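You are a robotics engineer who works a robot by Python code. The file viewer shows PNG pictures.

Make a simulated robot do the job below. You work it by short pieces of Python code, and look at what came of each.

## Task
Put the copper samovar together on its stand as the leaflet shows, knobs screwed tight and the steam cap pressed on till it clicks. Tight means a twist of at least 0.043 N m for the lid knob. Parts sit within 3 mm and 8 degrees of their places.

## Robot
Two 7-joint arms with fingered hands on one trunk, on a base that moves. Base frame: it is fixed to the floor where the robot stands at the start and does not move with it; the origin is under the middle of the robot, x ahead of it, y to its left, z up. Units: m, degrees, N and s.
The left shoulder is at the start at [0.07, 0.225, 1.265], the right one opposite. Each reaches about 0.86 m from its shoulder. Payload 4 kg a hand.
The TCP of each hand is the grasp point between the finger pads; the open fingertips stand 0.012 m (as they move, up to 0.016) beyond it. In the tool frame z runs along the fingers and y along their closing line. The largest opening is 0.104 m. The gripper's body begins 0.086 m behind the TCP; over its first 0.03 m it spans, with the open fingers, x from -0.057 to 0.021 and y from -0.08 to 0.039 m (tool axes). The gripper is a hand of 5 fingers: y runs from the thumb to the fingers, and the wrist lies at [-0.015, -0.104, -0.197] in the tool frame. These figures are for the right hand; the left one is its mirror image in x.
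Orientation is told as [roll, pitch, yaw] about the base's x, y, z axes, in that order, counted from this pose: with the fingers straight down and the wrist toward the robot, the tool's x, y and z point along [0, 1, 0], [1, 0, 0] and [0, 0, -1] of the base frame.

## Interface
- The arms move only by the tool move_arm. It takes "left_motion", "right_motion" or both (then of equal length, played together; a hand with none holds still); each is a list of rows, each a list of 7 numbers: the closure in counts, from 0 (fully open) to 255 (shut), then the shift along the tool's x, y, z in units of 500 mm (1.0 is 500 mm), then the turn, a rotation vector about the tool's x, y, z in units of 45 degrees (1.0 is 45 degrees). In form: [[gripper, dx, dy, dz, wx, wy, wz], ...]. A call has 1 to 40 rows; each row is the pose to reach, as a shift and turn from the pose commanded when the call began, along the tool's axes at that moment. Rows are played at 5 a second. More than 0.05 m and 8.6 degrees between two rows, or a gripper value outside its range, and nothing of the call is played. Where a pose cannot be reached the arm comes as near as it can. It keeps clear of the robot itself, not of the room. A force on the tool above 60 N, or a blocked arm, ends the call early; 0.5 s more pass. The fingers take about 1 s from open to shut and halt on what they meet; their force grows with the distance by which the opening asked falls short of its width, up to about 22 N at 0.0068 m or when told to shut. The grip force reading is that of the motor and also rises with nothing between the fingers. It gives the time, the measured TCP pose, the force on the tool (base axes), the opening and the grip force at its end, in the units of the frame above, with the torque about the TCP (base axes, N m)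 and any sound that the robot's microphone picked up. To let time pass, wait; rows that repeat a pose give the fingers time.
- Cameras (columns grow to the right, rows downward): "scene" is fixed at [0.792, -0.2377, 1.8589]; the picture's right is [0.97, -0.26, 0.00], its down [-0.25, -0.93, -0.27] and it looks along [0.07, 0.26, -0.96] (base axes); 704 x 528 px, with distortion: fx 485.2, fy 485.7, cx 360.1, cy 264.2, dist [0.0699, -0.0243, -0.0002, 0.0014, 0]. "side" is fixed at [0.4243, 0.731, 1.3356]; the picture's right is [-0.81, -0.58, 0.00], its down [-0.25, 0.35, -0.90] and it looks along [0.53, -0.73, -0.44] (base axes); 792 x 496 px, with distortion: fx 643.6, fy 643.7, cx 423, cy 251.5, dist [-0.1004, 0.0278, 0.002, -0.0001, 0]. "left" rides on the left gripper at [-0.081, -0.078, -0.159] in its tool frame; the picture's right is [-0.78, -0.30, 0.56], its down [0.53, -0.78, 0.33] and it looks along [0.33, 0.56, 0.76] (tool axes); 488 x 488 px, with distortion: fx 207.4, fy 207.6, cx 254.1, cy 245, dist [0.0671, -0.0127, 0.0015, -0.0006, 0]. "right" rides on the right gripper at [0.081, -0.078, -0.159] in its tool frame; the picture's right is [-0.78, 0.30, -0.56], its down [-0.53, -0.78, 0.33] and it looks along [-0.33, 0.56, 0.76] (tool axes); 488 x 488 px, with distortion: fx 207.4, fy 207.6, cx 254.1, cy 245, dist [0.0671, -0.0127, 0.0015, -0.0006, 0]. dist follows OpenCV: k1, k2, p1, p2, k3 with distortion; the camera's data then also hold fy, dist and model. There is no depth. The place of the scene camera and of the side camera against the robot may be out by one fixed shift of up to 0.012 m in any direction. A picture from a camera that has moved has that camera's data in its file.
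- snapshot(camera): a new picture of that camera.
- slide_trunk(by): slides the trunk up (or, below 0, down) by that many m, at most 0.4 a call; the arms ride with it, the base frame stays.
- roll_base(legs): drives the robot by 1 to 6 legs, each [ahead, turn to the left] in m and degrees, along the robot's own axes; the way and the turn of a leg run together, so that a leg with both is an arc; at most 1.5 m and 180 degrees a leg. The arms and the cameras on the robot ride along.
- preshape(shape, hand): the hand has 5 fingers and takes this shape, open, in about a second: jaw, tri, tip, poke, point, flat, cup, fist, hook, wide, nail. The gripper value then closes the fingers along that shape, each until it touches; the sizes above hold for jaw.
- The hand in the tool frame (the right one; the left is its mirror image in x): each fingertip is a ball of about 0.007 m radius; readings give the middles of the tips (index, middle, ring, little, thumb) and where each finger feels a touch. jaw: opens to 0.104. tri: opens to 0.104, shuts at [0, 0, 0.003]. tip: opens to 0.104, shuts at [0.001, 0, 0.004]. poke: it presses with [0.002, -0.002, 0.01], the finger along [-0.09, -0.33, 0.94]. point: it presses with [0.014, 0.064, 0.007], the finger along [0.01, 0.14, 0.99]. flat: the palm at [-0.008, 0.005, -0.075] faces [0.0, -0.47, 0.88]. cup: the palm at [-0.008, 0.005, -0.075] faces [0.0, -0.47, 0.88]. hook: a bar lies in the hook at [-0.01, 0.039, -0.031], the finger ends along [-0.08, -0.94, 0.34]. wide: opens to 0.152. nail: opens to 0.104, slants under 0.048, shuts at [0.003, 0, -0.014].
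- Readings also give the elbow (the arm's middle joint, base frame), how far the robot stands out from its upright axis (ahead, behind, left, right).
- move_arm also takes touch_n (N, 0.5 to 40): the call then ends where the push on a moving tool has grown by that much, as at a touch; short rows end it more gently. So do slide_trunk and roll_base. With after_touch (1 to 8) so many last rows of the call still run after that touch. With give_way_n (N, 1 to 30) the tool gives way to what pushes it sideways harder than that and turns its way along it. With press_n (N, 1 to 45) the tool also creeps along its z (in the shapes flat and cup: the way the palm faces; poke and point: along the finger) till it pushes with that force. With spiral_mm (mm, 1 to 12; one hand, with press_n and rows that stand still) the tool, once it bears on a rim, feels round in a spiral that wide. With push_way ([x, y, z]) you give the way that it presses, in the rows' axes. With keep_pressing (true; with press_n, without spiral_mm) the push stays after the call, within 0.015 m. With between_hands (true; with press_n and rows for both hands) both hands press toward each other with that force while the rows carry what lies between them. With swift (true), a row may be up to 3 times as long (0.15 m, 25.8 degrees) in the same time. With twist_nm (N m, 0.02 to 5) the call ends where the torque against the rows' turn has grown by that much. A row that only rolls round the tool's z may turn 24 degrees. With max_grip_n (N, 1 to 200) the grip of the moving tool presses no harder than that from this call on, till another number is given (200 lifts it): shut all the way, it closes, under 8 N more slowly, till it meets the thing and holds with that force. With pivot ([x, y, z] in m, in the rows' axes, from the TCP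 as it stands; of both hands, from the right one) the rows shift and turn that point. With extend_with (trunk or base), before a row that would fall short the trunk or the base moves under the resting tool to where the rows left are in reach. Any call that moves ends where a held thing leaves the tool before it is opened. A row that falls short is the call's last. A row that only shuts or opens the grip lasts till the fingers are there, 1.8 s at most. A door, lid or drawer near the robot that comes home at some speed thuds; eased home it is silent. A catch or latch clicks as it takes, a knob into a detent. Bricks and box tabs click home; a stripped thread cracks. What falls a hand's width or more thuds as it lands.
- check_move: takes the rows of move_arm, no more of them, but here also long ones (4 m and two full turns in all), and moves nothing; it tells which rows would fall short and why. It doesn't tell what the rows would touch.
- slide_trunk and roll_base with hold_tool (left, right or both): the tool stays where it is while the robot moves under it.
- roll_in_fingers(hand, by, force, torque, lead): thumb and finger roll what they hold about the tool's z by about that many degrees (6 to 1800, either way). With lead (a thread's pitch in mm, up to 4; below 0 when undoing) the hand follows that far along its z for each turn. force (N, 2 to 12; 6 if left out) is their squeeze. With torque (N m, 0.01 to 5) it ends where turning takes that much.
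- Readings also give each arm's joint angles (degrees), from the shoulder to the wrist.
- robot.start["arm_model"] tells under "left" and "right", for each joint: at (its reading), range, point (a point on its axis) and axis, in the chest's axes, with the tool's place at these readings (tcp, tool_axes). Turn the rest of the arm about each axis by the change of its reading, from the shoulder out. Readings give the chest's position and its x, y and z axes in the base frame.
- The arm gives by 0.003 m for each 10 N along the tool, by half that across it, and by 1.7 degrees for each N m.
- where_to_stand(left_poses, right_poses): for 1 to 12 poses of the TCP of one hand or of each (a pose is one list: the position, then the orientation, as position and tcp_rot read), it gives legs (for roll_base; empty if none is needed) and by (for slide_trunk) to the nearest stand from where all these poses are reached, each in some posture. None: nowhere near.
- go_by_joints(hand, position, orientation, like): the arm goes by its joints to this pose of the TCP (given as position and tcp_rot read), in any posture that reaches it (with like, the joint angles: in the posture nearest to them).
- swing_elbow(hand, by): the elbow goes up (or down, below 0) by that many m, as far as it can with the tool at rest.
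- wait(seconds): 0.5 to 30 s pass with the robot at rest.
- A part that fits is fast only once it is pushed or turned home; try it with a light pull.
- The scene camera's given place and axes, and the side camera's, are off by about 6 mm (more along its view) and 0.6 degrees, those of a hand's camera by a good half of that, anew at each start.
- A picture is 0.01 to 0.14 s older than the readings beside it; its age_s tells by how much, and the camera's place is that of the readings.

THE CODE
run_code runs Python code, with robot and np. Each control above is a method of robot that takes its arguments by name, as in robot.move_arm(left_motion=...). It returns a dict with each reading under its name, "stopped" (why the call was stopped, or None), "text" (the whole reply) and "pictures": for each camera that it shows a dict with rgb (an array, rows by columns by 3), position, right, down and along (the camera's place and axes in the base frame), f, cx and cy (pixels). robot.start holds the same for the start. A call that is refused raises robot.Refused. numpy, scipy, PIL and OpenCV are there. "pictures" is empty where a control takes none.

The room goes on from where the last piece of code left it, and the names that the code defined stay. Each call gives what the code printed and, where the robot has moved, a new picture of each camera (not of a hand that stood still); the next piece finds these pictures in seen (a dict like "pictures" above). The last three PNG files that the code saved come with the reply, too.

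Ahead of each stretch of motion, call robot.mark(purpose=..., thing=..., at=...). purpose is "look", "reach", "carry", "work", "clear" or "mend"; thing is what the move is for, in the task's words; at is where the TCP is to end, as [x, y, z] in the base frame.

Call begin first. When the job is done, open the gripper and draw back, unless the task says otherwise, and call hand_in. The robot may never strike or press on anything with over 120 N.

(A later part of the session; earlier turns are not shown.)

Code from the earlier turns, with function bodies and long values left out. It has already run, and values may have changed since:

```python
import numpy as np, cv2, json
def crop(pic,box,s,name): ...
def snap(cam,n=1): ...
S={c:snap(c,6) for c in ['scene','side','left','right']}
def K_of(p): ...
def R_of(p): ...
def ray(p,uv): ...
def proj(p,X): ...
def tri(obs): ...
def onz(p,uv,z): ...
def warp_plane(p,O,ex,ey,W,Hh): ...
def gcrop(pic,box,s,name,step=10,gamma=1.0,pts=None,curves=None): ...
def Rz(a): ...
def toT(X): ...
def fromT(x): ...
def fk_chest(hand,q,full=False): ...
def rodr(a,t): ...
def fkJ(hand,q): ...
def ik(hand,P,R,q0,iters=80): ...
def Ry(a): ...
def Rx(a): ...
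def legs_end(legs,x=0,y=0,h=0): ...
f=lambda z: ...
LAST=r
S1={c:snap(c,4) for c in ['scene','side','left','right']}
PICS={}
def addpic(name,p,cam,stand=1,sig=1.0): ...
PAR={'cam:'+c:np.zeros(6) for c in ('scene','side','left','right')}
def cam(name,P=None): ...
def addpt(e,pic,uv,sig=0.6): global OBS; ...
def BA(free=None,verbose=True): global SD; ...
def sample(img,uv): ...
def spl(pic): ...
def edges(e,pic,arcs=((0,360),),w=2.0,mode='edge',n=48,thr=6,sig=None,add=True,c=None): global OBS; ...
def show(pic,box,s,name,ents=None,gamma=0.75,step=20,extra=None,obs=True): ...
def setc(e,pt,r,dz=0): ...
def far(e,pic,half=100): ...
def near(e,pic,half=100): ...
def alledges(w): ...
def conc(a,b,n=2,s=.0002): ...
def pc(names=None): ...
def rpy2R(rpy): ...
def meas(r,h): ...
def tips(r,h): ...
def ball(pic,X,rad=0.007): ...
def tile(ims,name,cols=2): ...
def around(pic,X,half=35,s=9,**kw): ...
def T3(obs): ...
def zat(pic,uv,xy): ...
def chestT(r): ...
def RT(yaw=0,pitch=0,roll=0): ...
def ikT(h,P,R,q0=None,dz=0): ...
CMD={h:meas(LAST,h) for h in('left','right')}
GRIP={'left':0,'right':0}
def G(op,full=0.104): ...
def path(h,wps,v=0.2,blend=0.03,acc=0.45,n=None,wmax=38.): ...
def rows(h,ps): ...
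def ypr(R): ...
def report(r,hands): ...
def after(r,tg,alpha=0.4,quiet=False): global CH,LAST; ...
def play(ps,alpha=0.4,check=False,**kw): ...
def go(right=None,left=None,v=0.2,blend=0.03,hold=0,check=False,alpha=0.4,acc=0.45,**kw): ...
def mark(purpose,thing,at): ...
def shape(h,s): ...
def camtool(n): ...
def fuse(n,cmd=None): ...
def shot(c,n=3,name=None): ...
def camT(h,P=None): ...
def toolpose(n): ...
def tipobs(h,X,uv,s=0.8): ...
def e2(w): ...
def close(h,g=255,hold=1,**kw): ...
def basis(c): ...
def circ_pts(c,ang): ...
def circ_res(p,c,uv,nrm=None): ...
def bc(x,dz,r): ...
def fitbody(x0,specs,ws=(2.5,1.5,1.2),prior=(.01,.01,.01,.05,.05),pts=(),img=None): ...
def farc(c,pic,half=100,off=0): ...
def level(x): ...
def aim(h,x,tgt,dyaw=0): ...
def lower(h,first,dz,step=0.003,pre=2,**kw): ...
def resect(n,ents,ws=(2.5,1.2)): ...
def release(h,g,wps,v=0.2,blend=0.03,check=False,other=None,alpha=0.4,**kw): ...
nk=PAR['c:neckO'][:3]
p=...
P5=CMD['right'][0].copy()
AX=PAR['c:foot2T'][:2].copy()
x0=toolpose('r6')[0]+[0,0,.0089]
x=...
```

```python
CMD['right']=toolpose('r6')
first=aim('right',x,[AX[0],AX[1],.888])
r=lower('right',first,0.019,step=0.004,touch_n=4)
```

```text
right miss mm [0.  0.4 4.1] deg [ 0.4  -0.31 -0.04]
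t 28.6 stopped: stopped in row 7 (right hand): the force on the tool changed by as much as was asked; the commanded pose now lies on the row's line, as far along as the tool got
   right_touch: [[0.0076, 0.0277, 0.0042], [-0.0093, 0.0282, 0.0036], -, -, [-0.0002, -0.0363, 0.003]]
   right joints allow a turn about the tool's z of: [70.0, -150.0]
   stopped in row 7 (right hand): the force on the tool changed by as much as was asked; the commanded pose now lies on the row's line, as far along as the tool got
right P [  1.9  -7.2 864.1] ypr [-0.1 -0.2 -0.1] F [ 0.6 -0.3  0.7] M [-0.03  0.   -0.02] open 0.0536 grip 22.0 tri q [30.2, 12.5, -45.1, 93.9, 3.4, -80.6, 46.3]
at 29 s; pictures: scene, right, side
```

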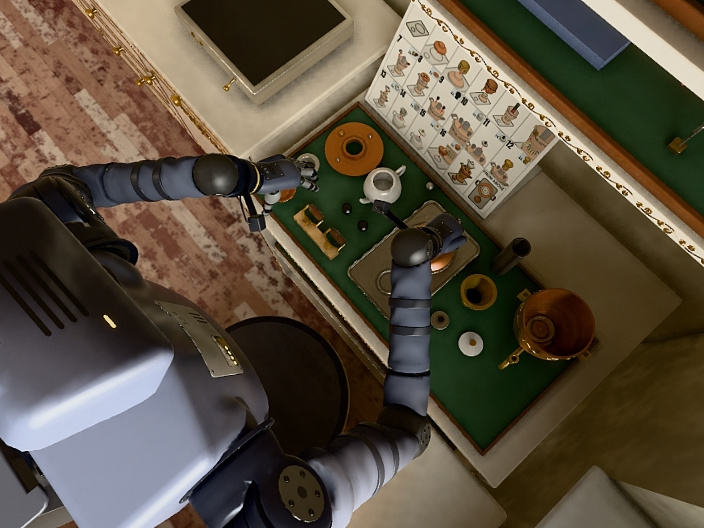

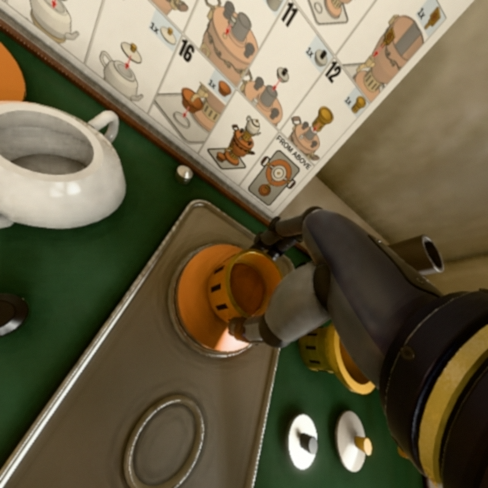

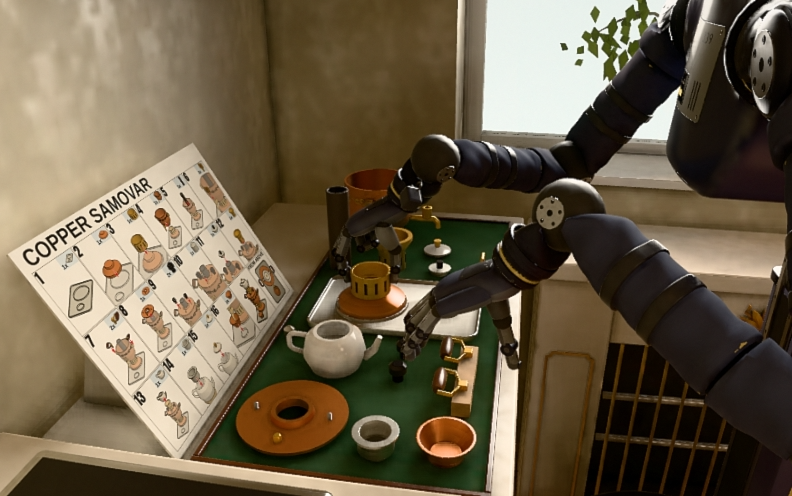

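```python
bd=PAR['c:bodyO'][:3]
CMD['right']=(np.array([.0015,-.0072,.8635]),CMD['right'][1])
mark('reach','samovar body',(bd[0],bd[1]+.005,.90))
r=release('right',G(.08),[((0,-.008,.93),),((0,-.07,.985),),((bd[0]-.01,bd[1]+.06,.985),RT(0),0),((bd[0],bd[1]+.005,.95),)],blend=0.04)
shape('right','wide')
shot('right',name='r7');shot('side',name='s7');shot('scene',name='c7');shot('left',name='l7',n=2)
gcrop(PICS['s7'],(310,60,480,260),6,'a.png',gamma=.6)
```

```text
right miss mm [2.9 0.2 1.3] deg [-0.3  0.5  0.1]
t 32.5 stopped: None
   right joints allow a turn about the tool's z of: [150.0, -110.0]
right P [  55.3 -288.5  951.3] ypr [ 0.1  0.5 -0.3] F [-0.8  0.  -0.2] M [-0.01  0.03  0.  ] open 0.0985 grip 0.0 tri q [31.5, 37.9, -18.4, 92.6, 34.2, -76.3, 17.0]
right wide 0.151 [[0.0065, 0.0819, -0.0136], [-0.0103, 0.0805, -0.0118], [-0.0278, 0.0791, -0.0135], [-0.0485, 0.0697, -0.0299], [0.0019, -0.0847, -0.0137]]
at 33 s; pictures: scene, right, side, a.png
```

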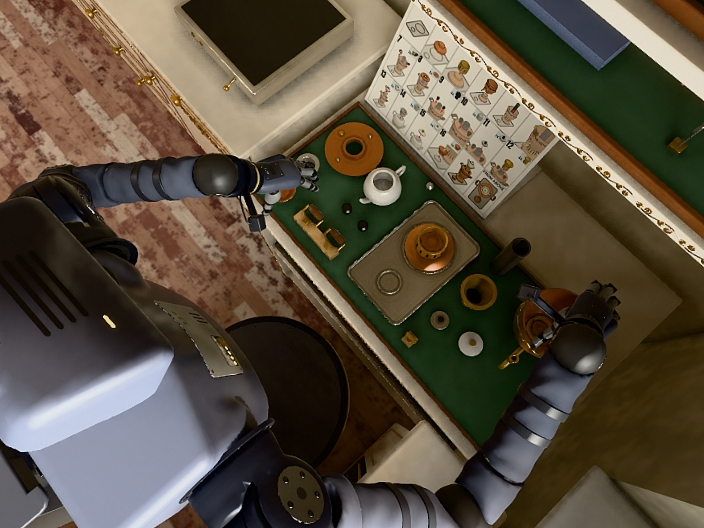

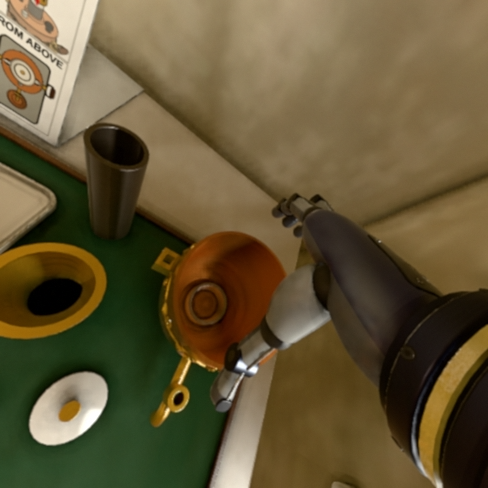

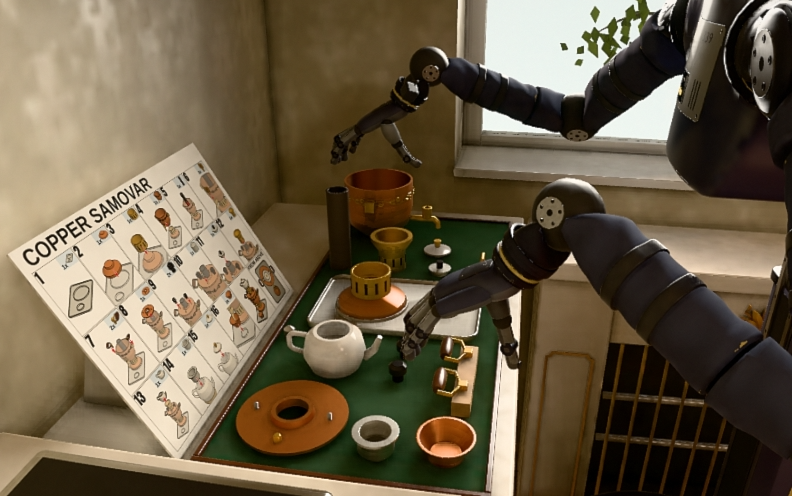

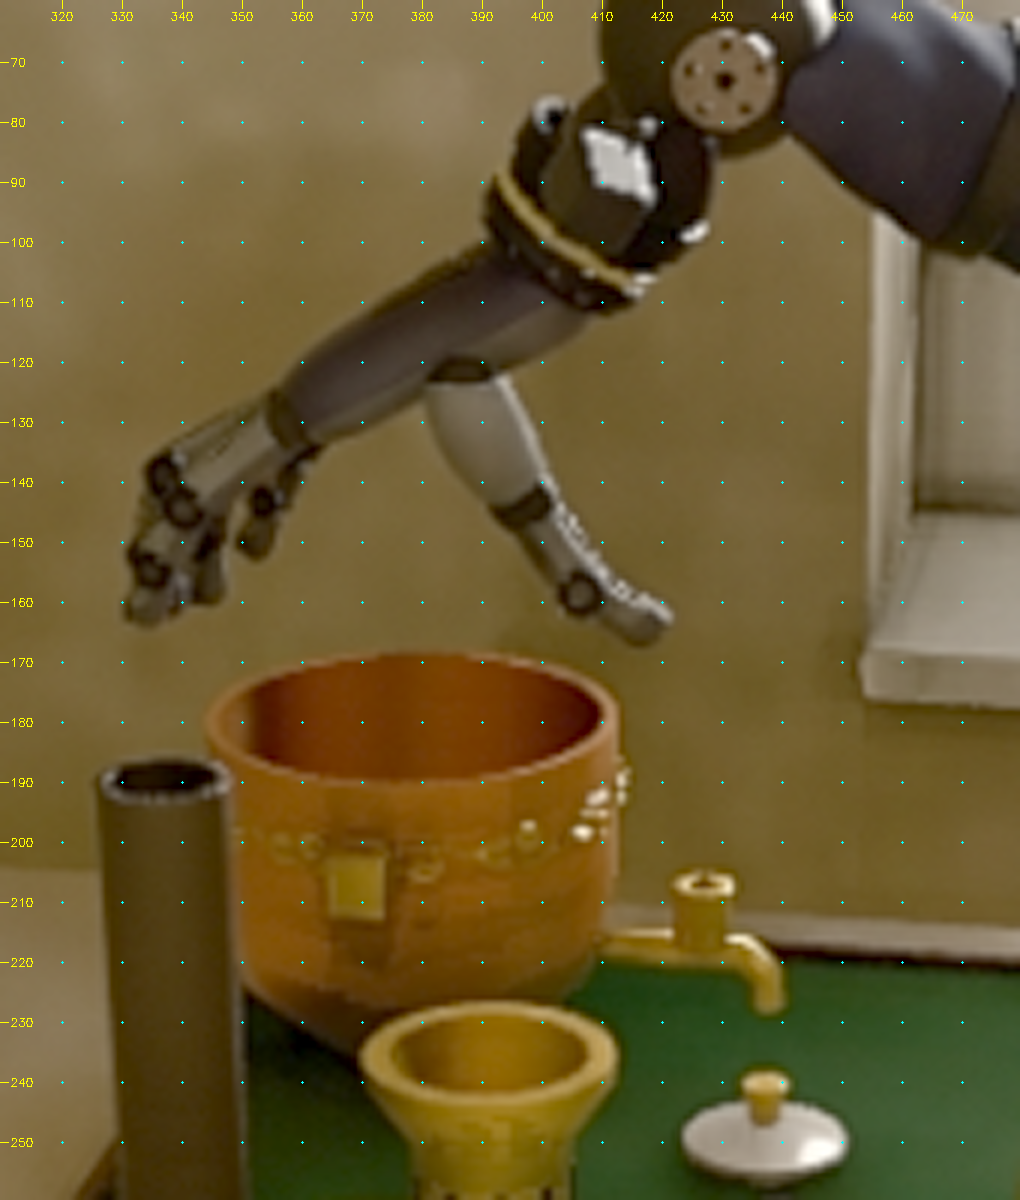

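```python
resect('r7',['crownO','tlidO','pipeO',('bodyO',((-50,130),))]);resect('l7',['potI',('lidO',((-130,0),))])
def onx(pic,uv,tp,x):
    P,R=tp;p=cam(pic);o=R.T@(p['position']-P);d=R.T@ray(p,uv);return ((o+d*(x-o[0])/d[0])*1e3).round(1)
tp=toolpose('r4');print('IP .054',onx('l4',(375.3,70.5),tp,.009),onx('s4',(392,280.3),tp,.009),'MCP',onx('s4',(391.5,265),tp,.0),'DIP',onx('l4',(330.5,72),tp,.016),'PIP',onx('l4',(322,54.5),tp,.016))
tp=toolpose('r6');print('IP .065',onx('l6',(379,33),tp,.009))
tp=toolpose('r7');print('IP .151',onx('s7',(406.3,158.5),tp,.009),'MCP',onx('s7',(397,144),tp,0))
tp=meas(robot.start,'left');print('IP .104',onx('side',(743.5,405.5),tp,.009),'MCP',onx('side',(742,358),tp,0))
PAR['c:neck2O']=np.r_[AX,.8728,.0327];PAR['c:neck2I']=np.r_[AX,.8728,.028];conc('c:neck2O','c:neck2I',3)
for w in(2,1.2):
    for p in('s7','c7','l7'): edges('neck2O',p,w=w);edges('neck2I',p,w=w)
    BA(free=['c:neck2O','c:neck2I'],verbose=False)
pc(['neck2O','neck2I'])
show('r7',(135,215,305,440),6,'a.png',ents=['bodyO'],step=10,gamma=.6)
show('s3',(320,200,420,310),10,'b.png',ents=[],step=10,gamma=.5)
tile([around('s7',PAR['c:neck2O'][:3],50,7,ents=['neck2O','neck2I']),around('c7',PAR['c:neck2O'][:3],35,10,ents=['neck2O','neck2I'])],'c.png')
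```

```text
r7 tool [  55.1 -287.7  951.3] [ 0.09  0.52 -0.4 ] corr [-0.1  0.2 -0.1]
l7 tool [-181.   249.3  910.5] [-9.85 -0.16 -0.1 ] corr [-0.1 -0.  -0.3]
IP .054 [  9.  -40.1 -17.2] [  9.  -38.2 -16. ] MCP [  0.  -36.  -38.9] DIP [16. 38. -7.] PIP [ 16.   43.5 -31.9]
IP .065 [  9.  -44.2 -17.1]
IP .151 [  9.  -63.1 -24.7] MCP [  0.  -43.5 -50.2]
IP .104 [  9.  -52.7 -18.4] MCP [  0.  -43.2 -48.6]
c:neck2O [  0.1  -7.4 872.2  32.3] [0.2 0.2 0.2 0.1]
c:neck2I [  0.1  -7.5 872.2  28.8] [0.2 0.2 0.2 0.1]
at 33 s; pictures: a.png, b.png, c.png
```

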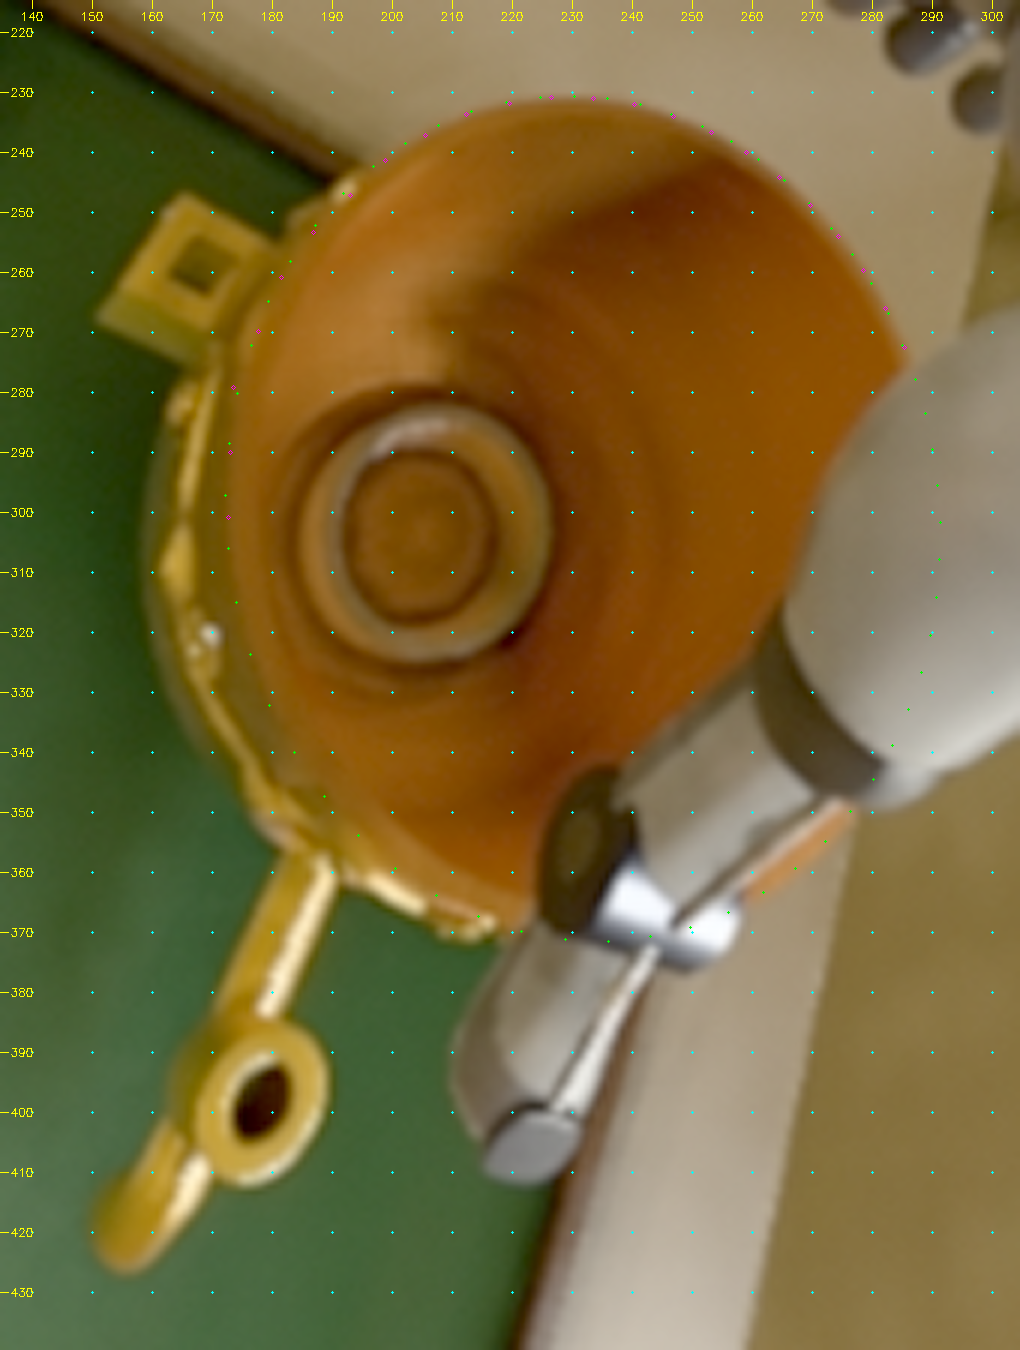

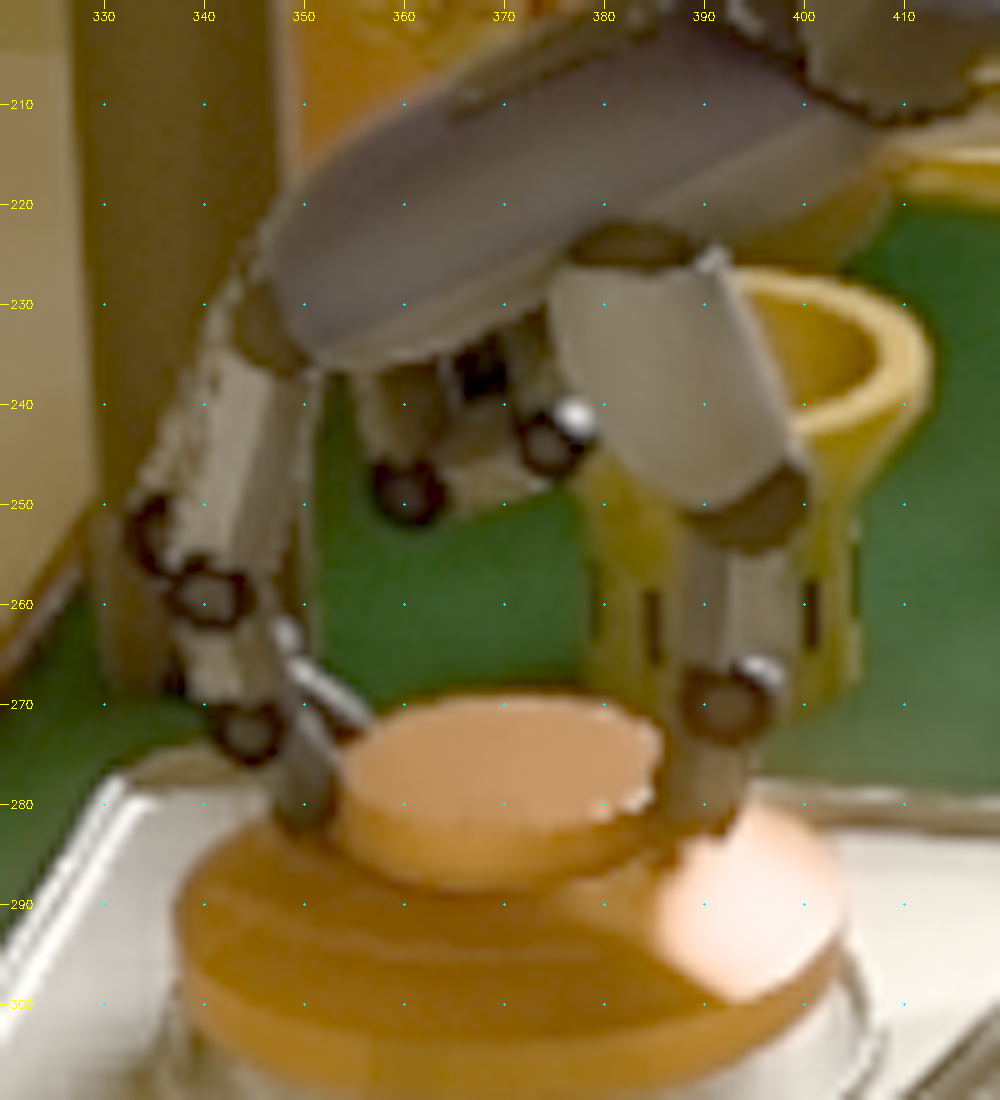

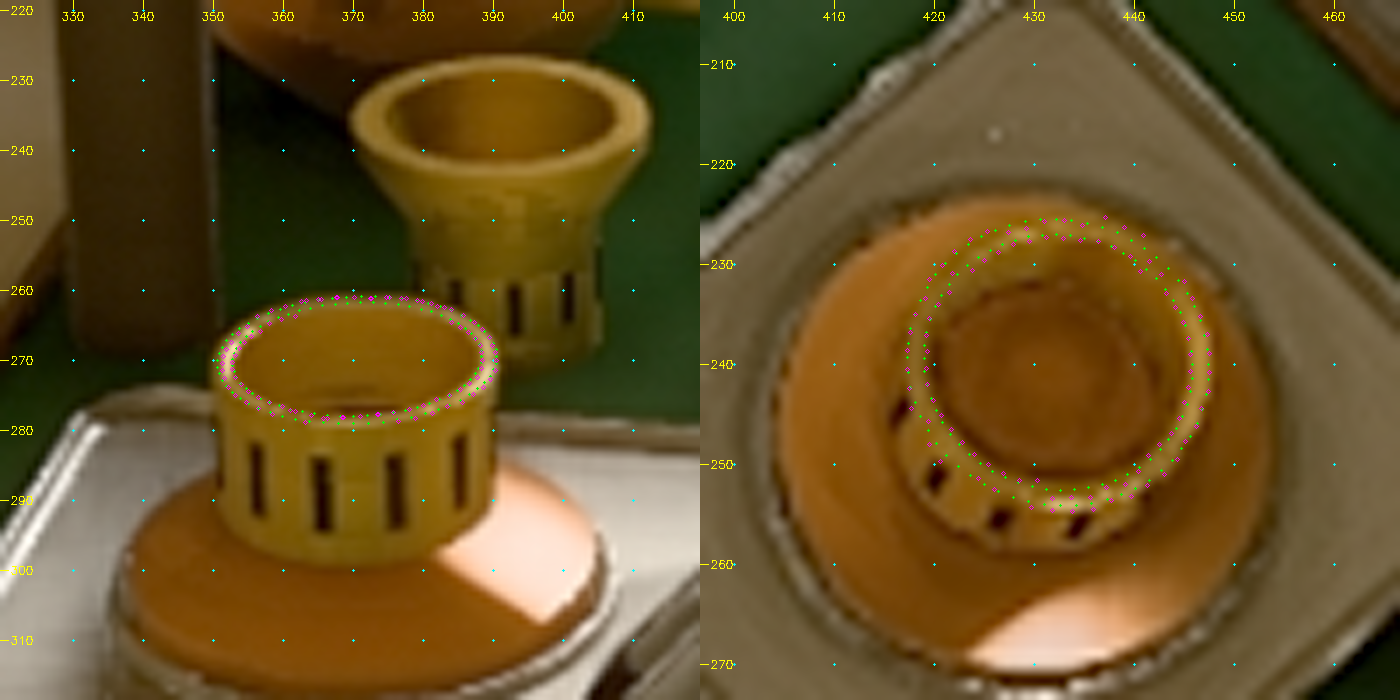

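```python
bd=PAR['c:bodyO'][:3]
for phi in(0,20,30,40,-30,-60,-120):
    e=np.array([np.cos(np.radians(phi)),np.sin(np.radians(phi)),0]);o=[];q=LAST['right_joint angles']
    for c in(bd+[0,0,-.018],bd+[0,0,.09],np.r_[AX,1.015],np.r_[AX,.96]):
        q,err,mg,_=ikT('right',c+.0665*e,RT(phi,27),q);o.append('%3.0f%s(el %3.0f)'%(mg,'!' if err>.002 else ' ',q[3]))
    print(phi,*o,q.round())
def zr(pic,uv,c):
    # silhouette point -> (r,z) about vertical axis c
    p=cam(pic);d=ray(p,uv);X=zat(pic,uv,c);return round(np.linalg.norm(X[:2]-c[:2])*1e3,1),round(X[2]*1e3,1)
for uv in[(412.3,190),(412,205),(410,215),(406,224),(350,225),(360,232),(370,238)]: print(uv,zr('side',uv,bd))
for uv in[(168.5,259),(165.3,246.7),(180.5,255),(156,260.5)]: print(onz(cam('r7'),uv,.908))
print(onz(cam('r7'),(178.3,398.3),.8727))
```

```text
0  24 (el  26)  31 (el  38)  32 (el  59)  35 (el  57) [ 79.  12. -85.  57.  72. -80.  46.]
20  27 (el  29)  31 (el  40)  32 (el  56)  31 (el  53) [ 78.   8. -83.  53.  73. -78.  26.]
30  30 (el  32)  32 (el  42)  31 (el  55)  30 (el  53) [ 78.   7. -83.  53.  74. -78.  17.]
40  34 (el  36)  31 (el  45)  30 (el  55)  29 (el  53) [ 78.   6. -83.  53.  76. -78.   8.]
-30  32 (el  34)  29 (el  43)  30 (el  68)  33 (el  66) [ 81.  19. -89.  66.  73. -82.  79.]
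-60  28 (el  47)  28 (el  55)  27 (el  78)  29 (el  76) [ 83.  25. -93.  76.  76. -86. 114.]
-120   2 (el  73)   4 (el  78)   0!(el  97)   0!(el  94) [  34.  -23.    9.   94.  -49. -115.  102.]
(412.3, 190) (np.float64(68.1), np.float64(902.8))
(412, 205) (np.float64(67.4), np.float64(870.4))
(410, 215) (np.float64(63.3), np.float64(848.4))
(406, 224) (np.float64(55.1), np.float64(828.3))
(350, 225) (np.float64(59.8), np.float64(829.1))
(360, 232) (np.float64(40.0), np.float64(812.2))
(370, 238) (np.float64(19.8), np.float64(797.7))
[ 0.0512 -0.2163  0.908 ]
[ 0.0604 -0.2076  0.908 ]
[ 0.0607 -0.2237  0.908 ]
[ 0.0443 -0.2079  0.908 ]
[-0.0462 -0.2948  0.8727]
at 33 s; pictures: none, as the robot has not moved
```

```python
CMD['right']=toolpose('r7')
phi=30;e=np.array([np.cos(np.radians(phi)),np.sin(np.radians(phi)),0])
p=bd+.068*e+[0,0,-.0175]
mark('reach','samovar body',p)
shape('right','tri')
W=[((p[0]-.008,p[1]-.004,.968),RT(phi,22),G(.04)),((p[0],p[1],.945),RT(phi,27),G(.034)),(p,RT(phi,27),G(.03))]
go(right=W,v=0.12,blend=0.015,check=True)
```

```text
right tri 0.1024 [[0.0089, 0.0588, 0.0029], [-0.0092, 0.0602, 0.0039], [-0.025, -0.0062, -0.0498], [-0.0372, -0.0095, -0.057], [0.0003, -0.0596, 0.001]]
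every row is in reach
right fingertips at the last pose, as now bent (base frame): [[1.262, -0.098, 0.879], [1.278, -0.107, 0.877], [1.271, -0.145, 0.956], [1.282, -0.151, 0.963], [1.211, -0.19, 0.935]]
at 34 s; pictures: scene, right, side
```

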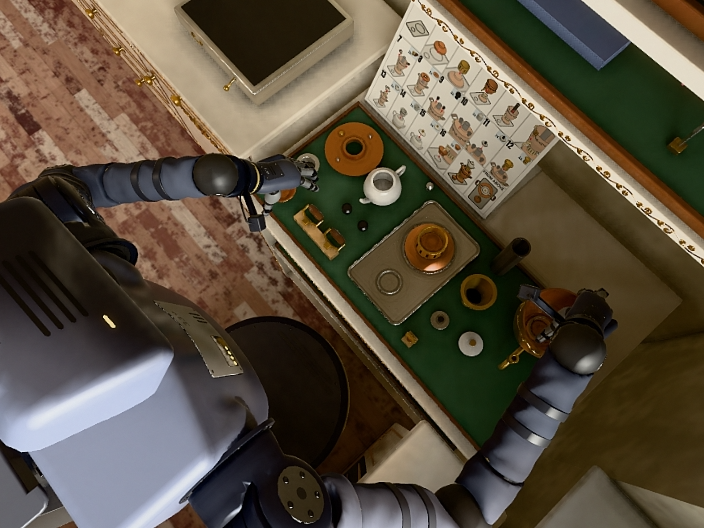

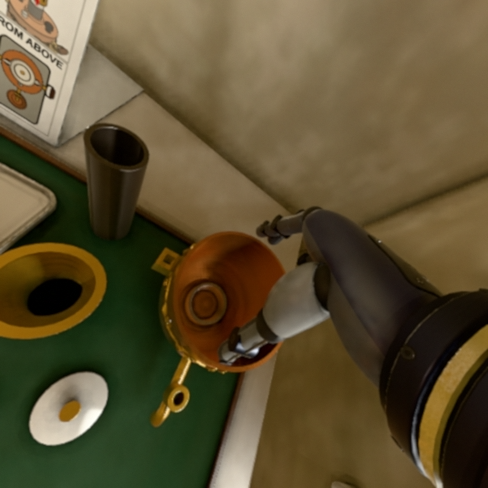

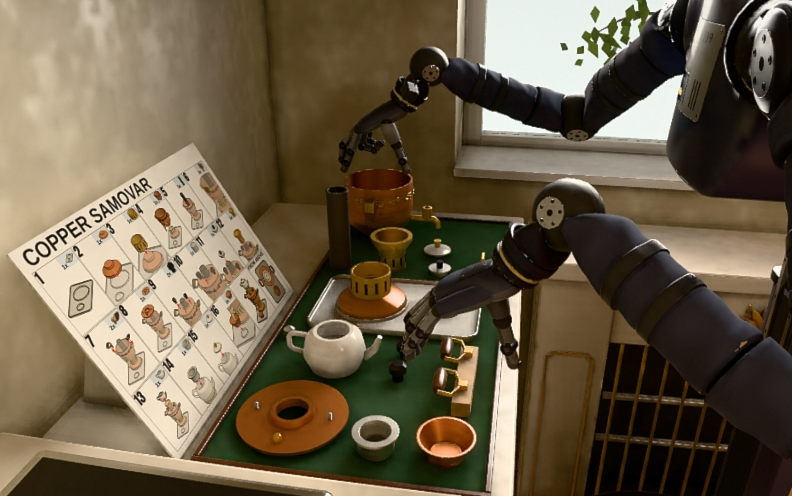

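```python
r=go(right=W,v=0.12,blend=0.015);print(r['right_fingertips'])
shot('right',name='r8');shot('side',name='s8')
resect('r8',['pipeO',('bodyO',((60,200),))])
T=np.array(r['right_fingertips'])@toolpose('r8')[1].T+toolpose('r8')[0];print(np.c_[np.linalg.norm(T[:,:2]-bd[:2],axis=1),T[:,2]])
show('s8',(290,80,440,230),7,'a.png',ents=['bodyO'],gamma=.55);
```

```text
right miss mm [-1.3 -0.8  1.5] deg [ 0.38 -0.12  0.16]
t 36.5 stopped: None
   right joints allow a turn about the tool's z of: [90.0, -10.0]
right P [ 110.  -260.4  909. ] ypr [30.3 26.7  0.3] F [ 0.4  0.  -1. ] M [-0.02 -0.   -0.07] open 0.0305 grip 0.0 tri q [64.3, 18.7, -35.1, 32.7, 44.2, -81.7, -28.5]
[[0.0071, 0.0192, 0.0026], [-0.0093, 0.019, 0.0028], [-0.0244, -0.0068, -0.0555], [-0.0368, -0.0083, -0.0629], [0.0012, -0.0182, 0.0011]]
r8 tool [ 111.2 -259.9  907.4] [30.41 26.72  0.33] corr [ 0.6  0.7 -0.9]
[[0.084  0.8965]
 [0.0841 0.8963]
 [0.0902 0.9599]
 [0.0963 0.9672]
 [0.051  0.9146]]
at 37 s; pictures: scene, right, side, a.png
```

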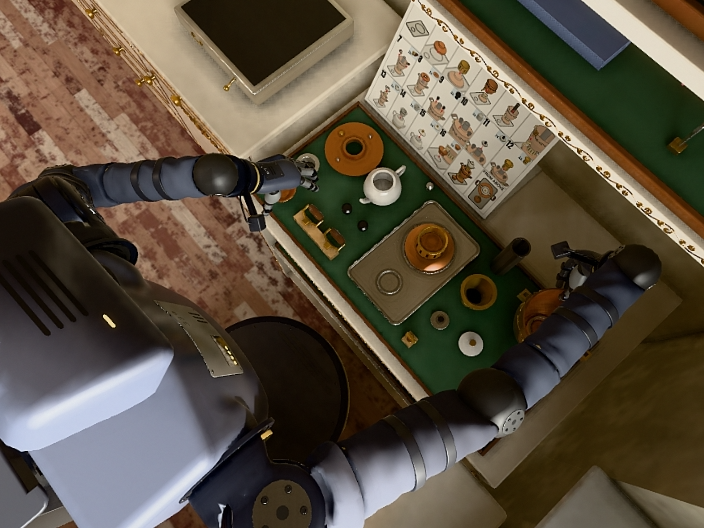

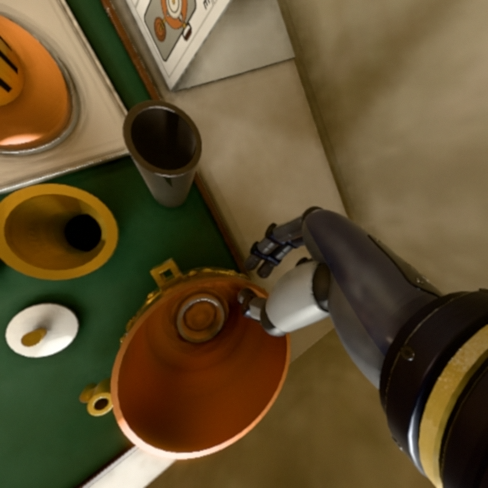

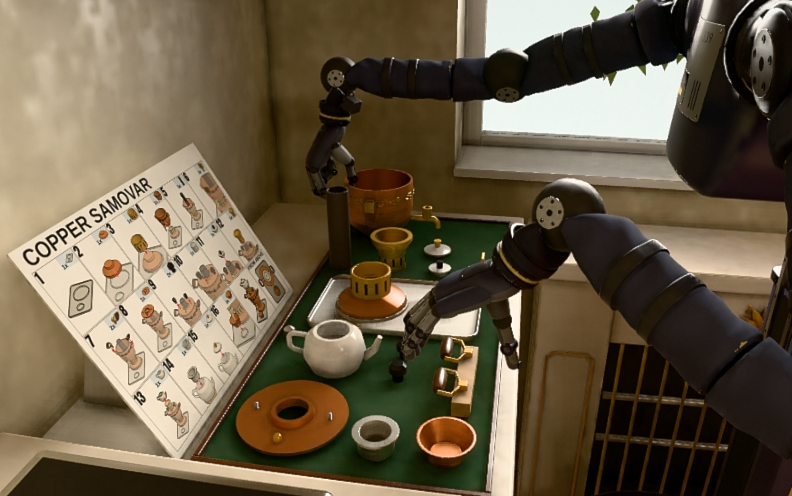

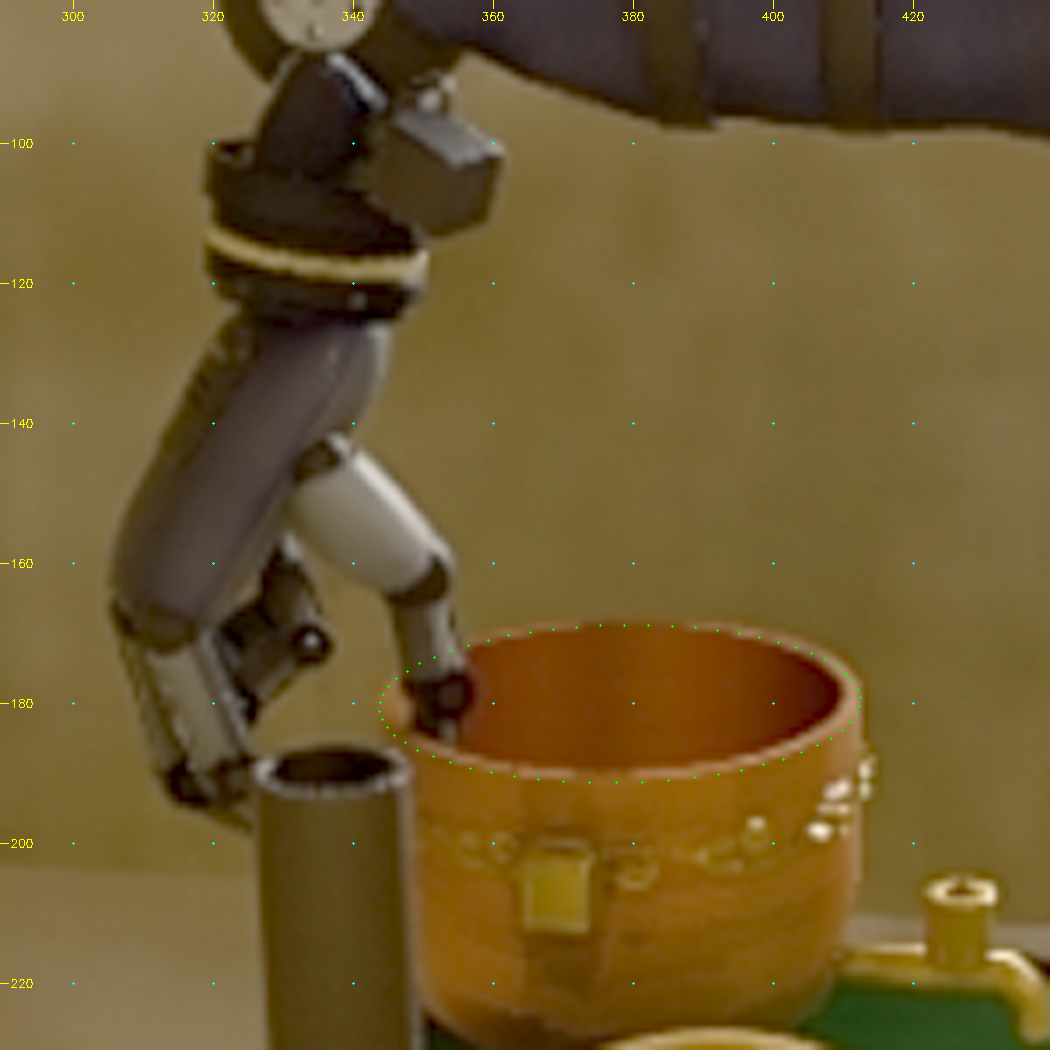

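```python
def onu(pic,uv,u):
    p=cam(pic);d=ray(p,uv);return (p['position']+d*(u-p['position'][0])/d[0]).round(3)
for uv in[(0,0),(120,0),(240,0)]: print('side',onu('side',uv,.338),onu('side',uv,.12))
for pic,uvs in[('l0',[(0,0),(60,0),(120,0),(0,100)]),('l1',[(0,0),(100,0),(200,0)]),('r1',[(487,0),(400,0),(320,0),(487,100)]),('r0',[(400,0),(340,0)])]:
    for uv in uvs: print(pic,uv,onu(pic,uv,.338),ray(cam(pic),uv).round(2))
gcrop(S['right'],(300,0,488,120),5,'a.png',gamma=.6);gcrop(S1['right'],(300,0,488,120),5,'b.png',gamma=.6)
CMD['right']=toolpose('r8')
mark('reach','samovar body',CMD['right'][0])
r=close('right',hold=2)
```

```text
side [0.338 0.264 1.308] [0.12  0.505 1.323]
side [0.338 0.042 1.29 ] [0.12  0.368 1.312]
side [ 0.338 -0.355  1.261] [0.12  0.123 1.294]
l0 (0, 0) [0.338 0.362 1.31 ] [ 0.99 -0.11  0.12]
l0 (60, 0) [0.338 0.282 1.251] [ 0.98 -0.21  0.05]
l0 (120, 0) [0.338 0.184 1.18 ] [ 0.95 -0.32 -0.03]
l0 (0, 100) [0.338 0.53  1.254] [0.99 0.1  0.06]
l1 (0, 0) [0.338 0.468 1.275] [0.93 0.34 0.13]
l1 (100, 0) [0.338 0.378 1.208] [ 0.98  0.18 -0.  ]
l1 (200, 0) [0.338 0.27  1.128] [ 0.99 -0.04 -0.17]
r1 (487, 0) [ 0.338 -0.157  1.241] [ 0.95 -0.3   0.1 ]
r1 (400, 0) [ 0.338 -0.073  1.179] [ 0.99 -0.15 -0.02]
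r1 (320, 0) [0.338 0.016 1.112] [ 0.99  0.03 -0.15]
r1 (487, 100) [ 0.338 -0.285  1.203] [ 0.87 -0.49  0.02]
r0 (400, 0) [ 0.338 -0.456  1.164] [ 0.82 -0.58 -0.02]
r0 (340, 0) [ 0.338 -0.289  1.064] [ 0.88 -0.46 -0.12]
right miss mm [ 0.5 -0.5  0.3] deg [ 0.34 -0.64  0.  ]
t 38.6 stopped: None
   left_mean force: [-0.04, -0.14, 0.05]
   right_mean force: [0.25, 0.59, 0.13]
   right_touch: [[0.0067, 0.0021, 0.005], [-0.003, 0.0046, 0.011], -, -, [-0.0005, -0.0041, -0.0041]]
   right joints allow a turn about the tool's z of: [90.0, -10.0]
right P [ 111.6 -260.3  907.7] ypr [30.4 26.   0.3] F [1.1 1.3 0.4] M [ 0.21 -0.34  0.  ] open 0.0018 grip 21.9 tri q [63.8, 19.0, -34.7, 33.6, 44.4, -81.3, -28.3]
[[0.008, 0.005, 0.0026], [-0.0069, 0.0077, 0.004], [-0.0252, -0.0067, -0.0621], [-0.0363, -0.0083, -0.0677], [-0.0002, -0.0071, 0.0013]]
at 39 s; pictures: scene, right, side, a.png, b.png
```

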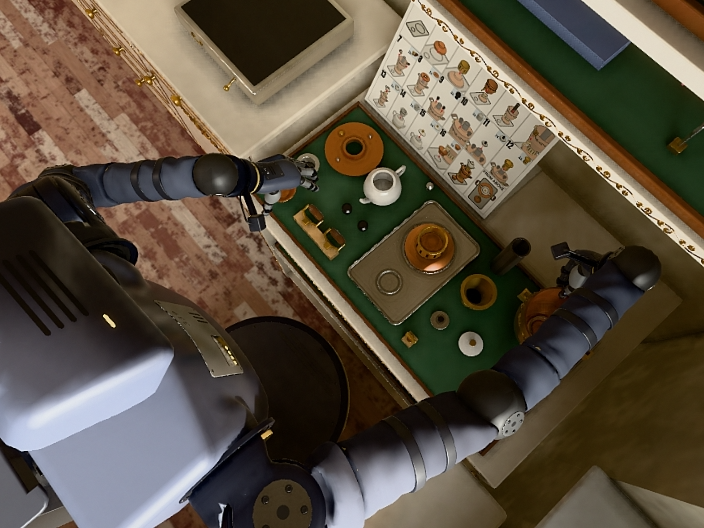

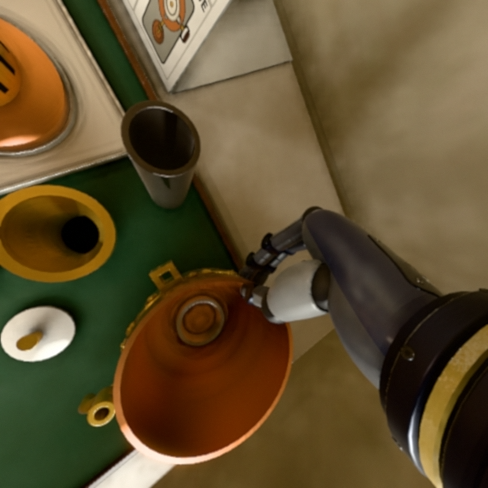

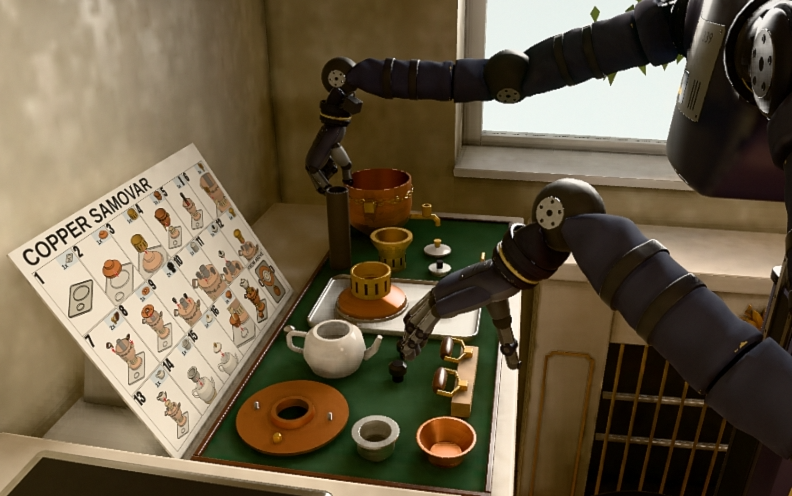

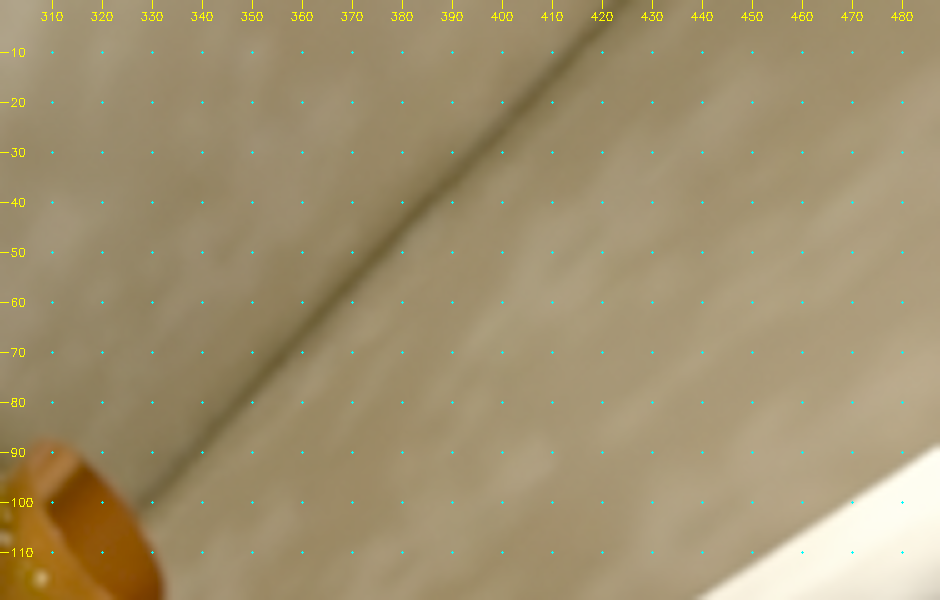

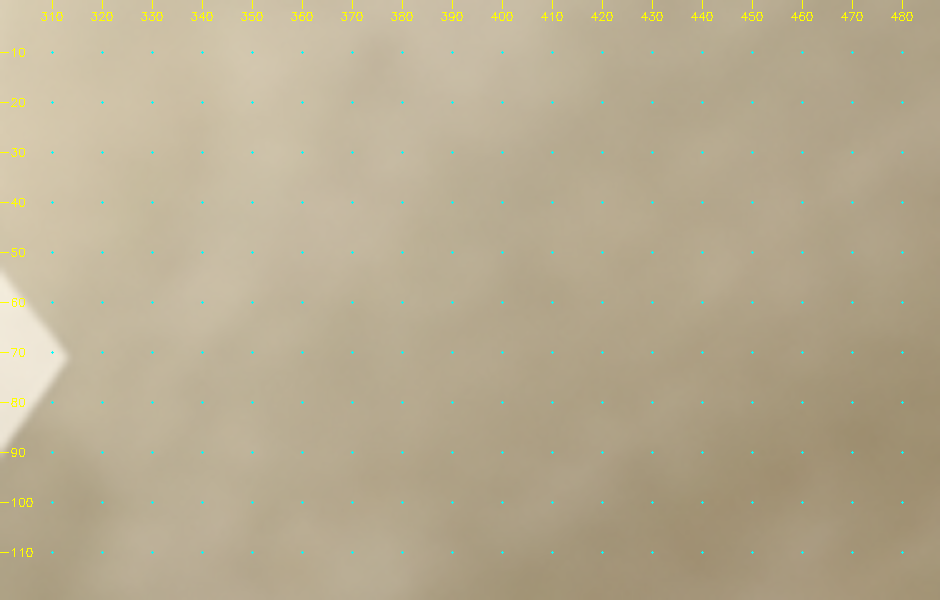

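```python
P=CMD['right'][0]
mark('carry','samovar body',np.r_[AX,.965]+.068*e)
r=go(right=[(P+[0,0,.04],),(P+[-.02,.025,.09],)],v=0.09,blend=0.02,hold=1,acc=.25)
shot('right',name='r9');shot('side',name='s9')
show('s9',(300,60,470,250),6,'a.png',ents=[],gamma=.55);
```

```text
right miss mm [-1.3 -0.8  0.6] deg [-0.04 -0.17 -0.05]
t 41.7 stopped: None
   right_touch: [[0.0088, 0.0016, 0.005], [-0.0059, 0.0047, 0.0111], -, -, [0.0014, -0.0076, -0.0091]]
   right joints allow a turn about the tool's z of: [110.0, -30.0]
right P [  89.9 -235.7  998. ] ypr [30.3 26.6  0.2] F [ 0.2 -0.1 -7. ] M [ 0.25 -0.41 -0.01] open 0.002 grip 22.3 tri q [63.5, 23.0, -33.1, 54.6, 45.1, -97.4, -17.7]
at 42 s; pictures: scene, right, side, a.png
```

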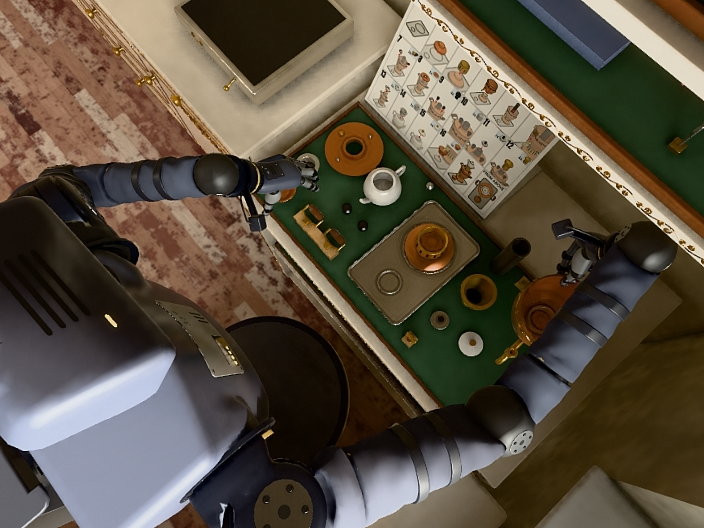

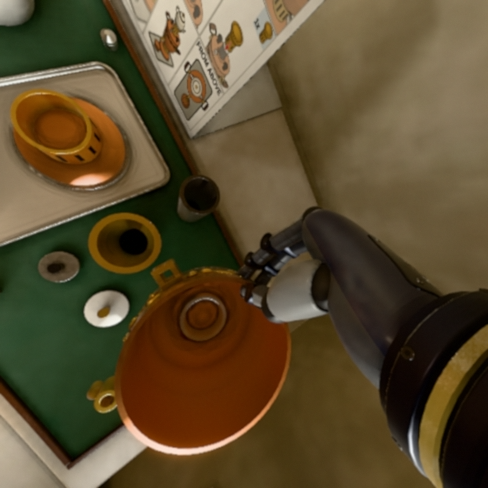

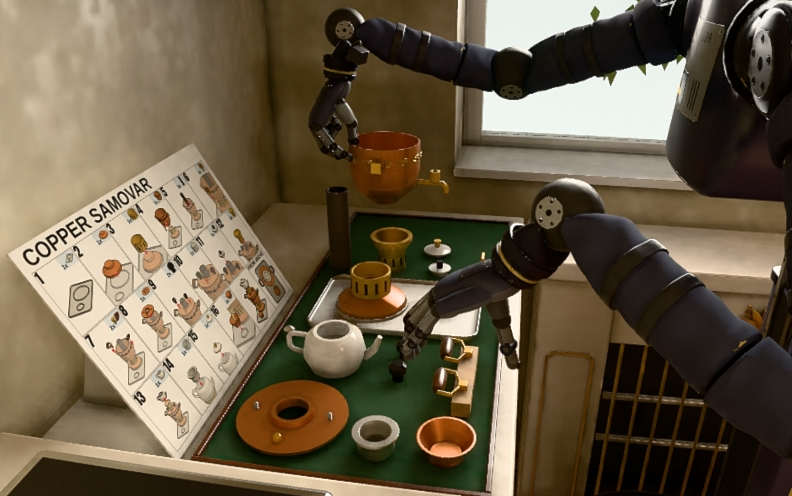

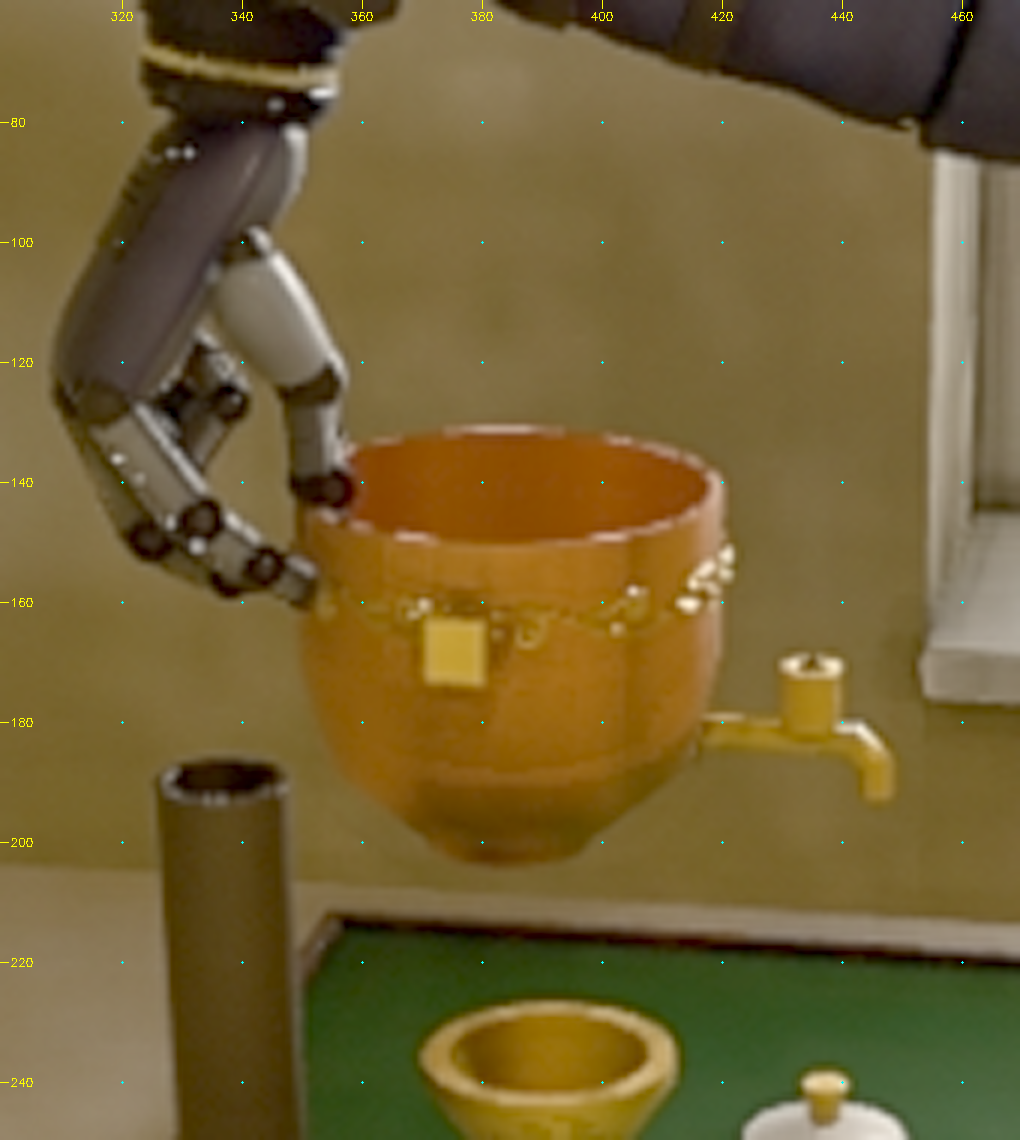

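```python
resect('r9',['crownO','tlidO','dampO','neck2O',('foot2O',((-170,20),))])
def local(x,pic,uv,dz):
    c=bc(x,dz,0);B=basis(c);p=cam(pic);d=ray(p,uv);X=p['position']+d*((c[:3]-p['position'])@B[2])/(d@B[2]);l=B@(X-c[:3]);return round(np.hypot(l[0],l[1])*1e3,1),round(np.degrees(np.arctan2(l[1],l[0])),1)
x0=bd+[-.0213,.0245,.087]
x=fitbody(np.r_[x0,-.04,-.02],[(0,.0682,'r9',((100,340),)),(0,.0682,'s9',((170,350),)),(0,.0665,'s9',((60,170),),dict(mode='bright')),(-.1185,.026,'s9',((20,160),))],ws=(4,2.5,1.5,1.2),img='a.png')
show('r9',(75,245,225,430),7,'b.png',ents=[],step=10);
```

```text
r9 tool [  90.3 -235.9  997.7] [30.3  26.65  0.3 ] corr [0.3 0.8 0.1]
pos [  33.4 -267.6 1012.6] tilt deg [-0.7 -0.7] sd [0.4 0.4 0.3] [0.4 0.3] res [('r9', 20, 0.33), ('s9', 23, 0.36), ('s9', 15, 0.36), ('s9', 19, 0.18)]
at 42 s; pictures: a.png, b.png
```

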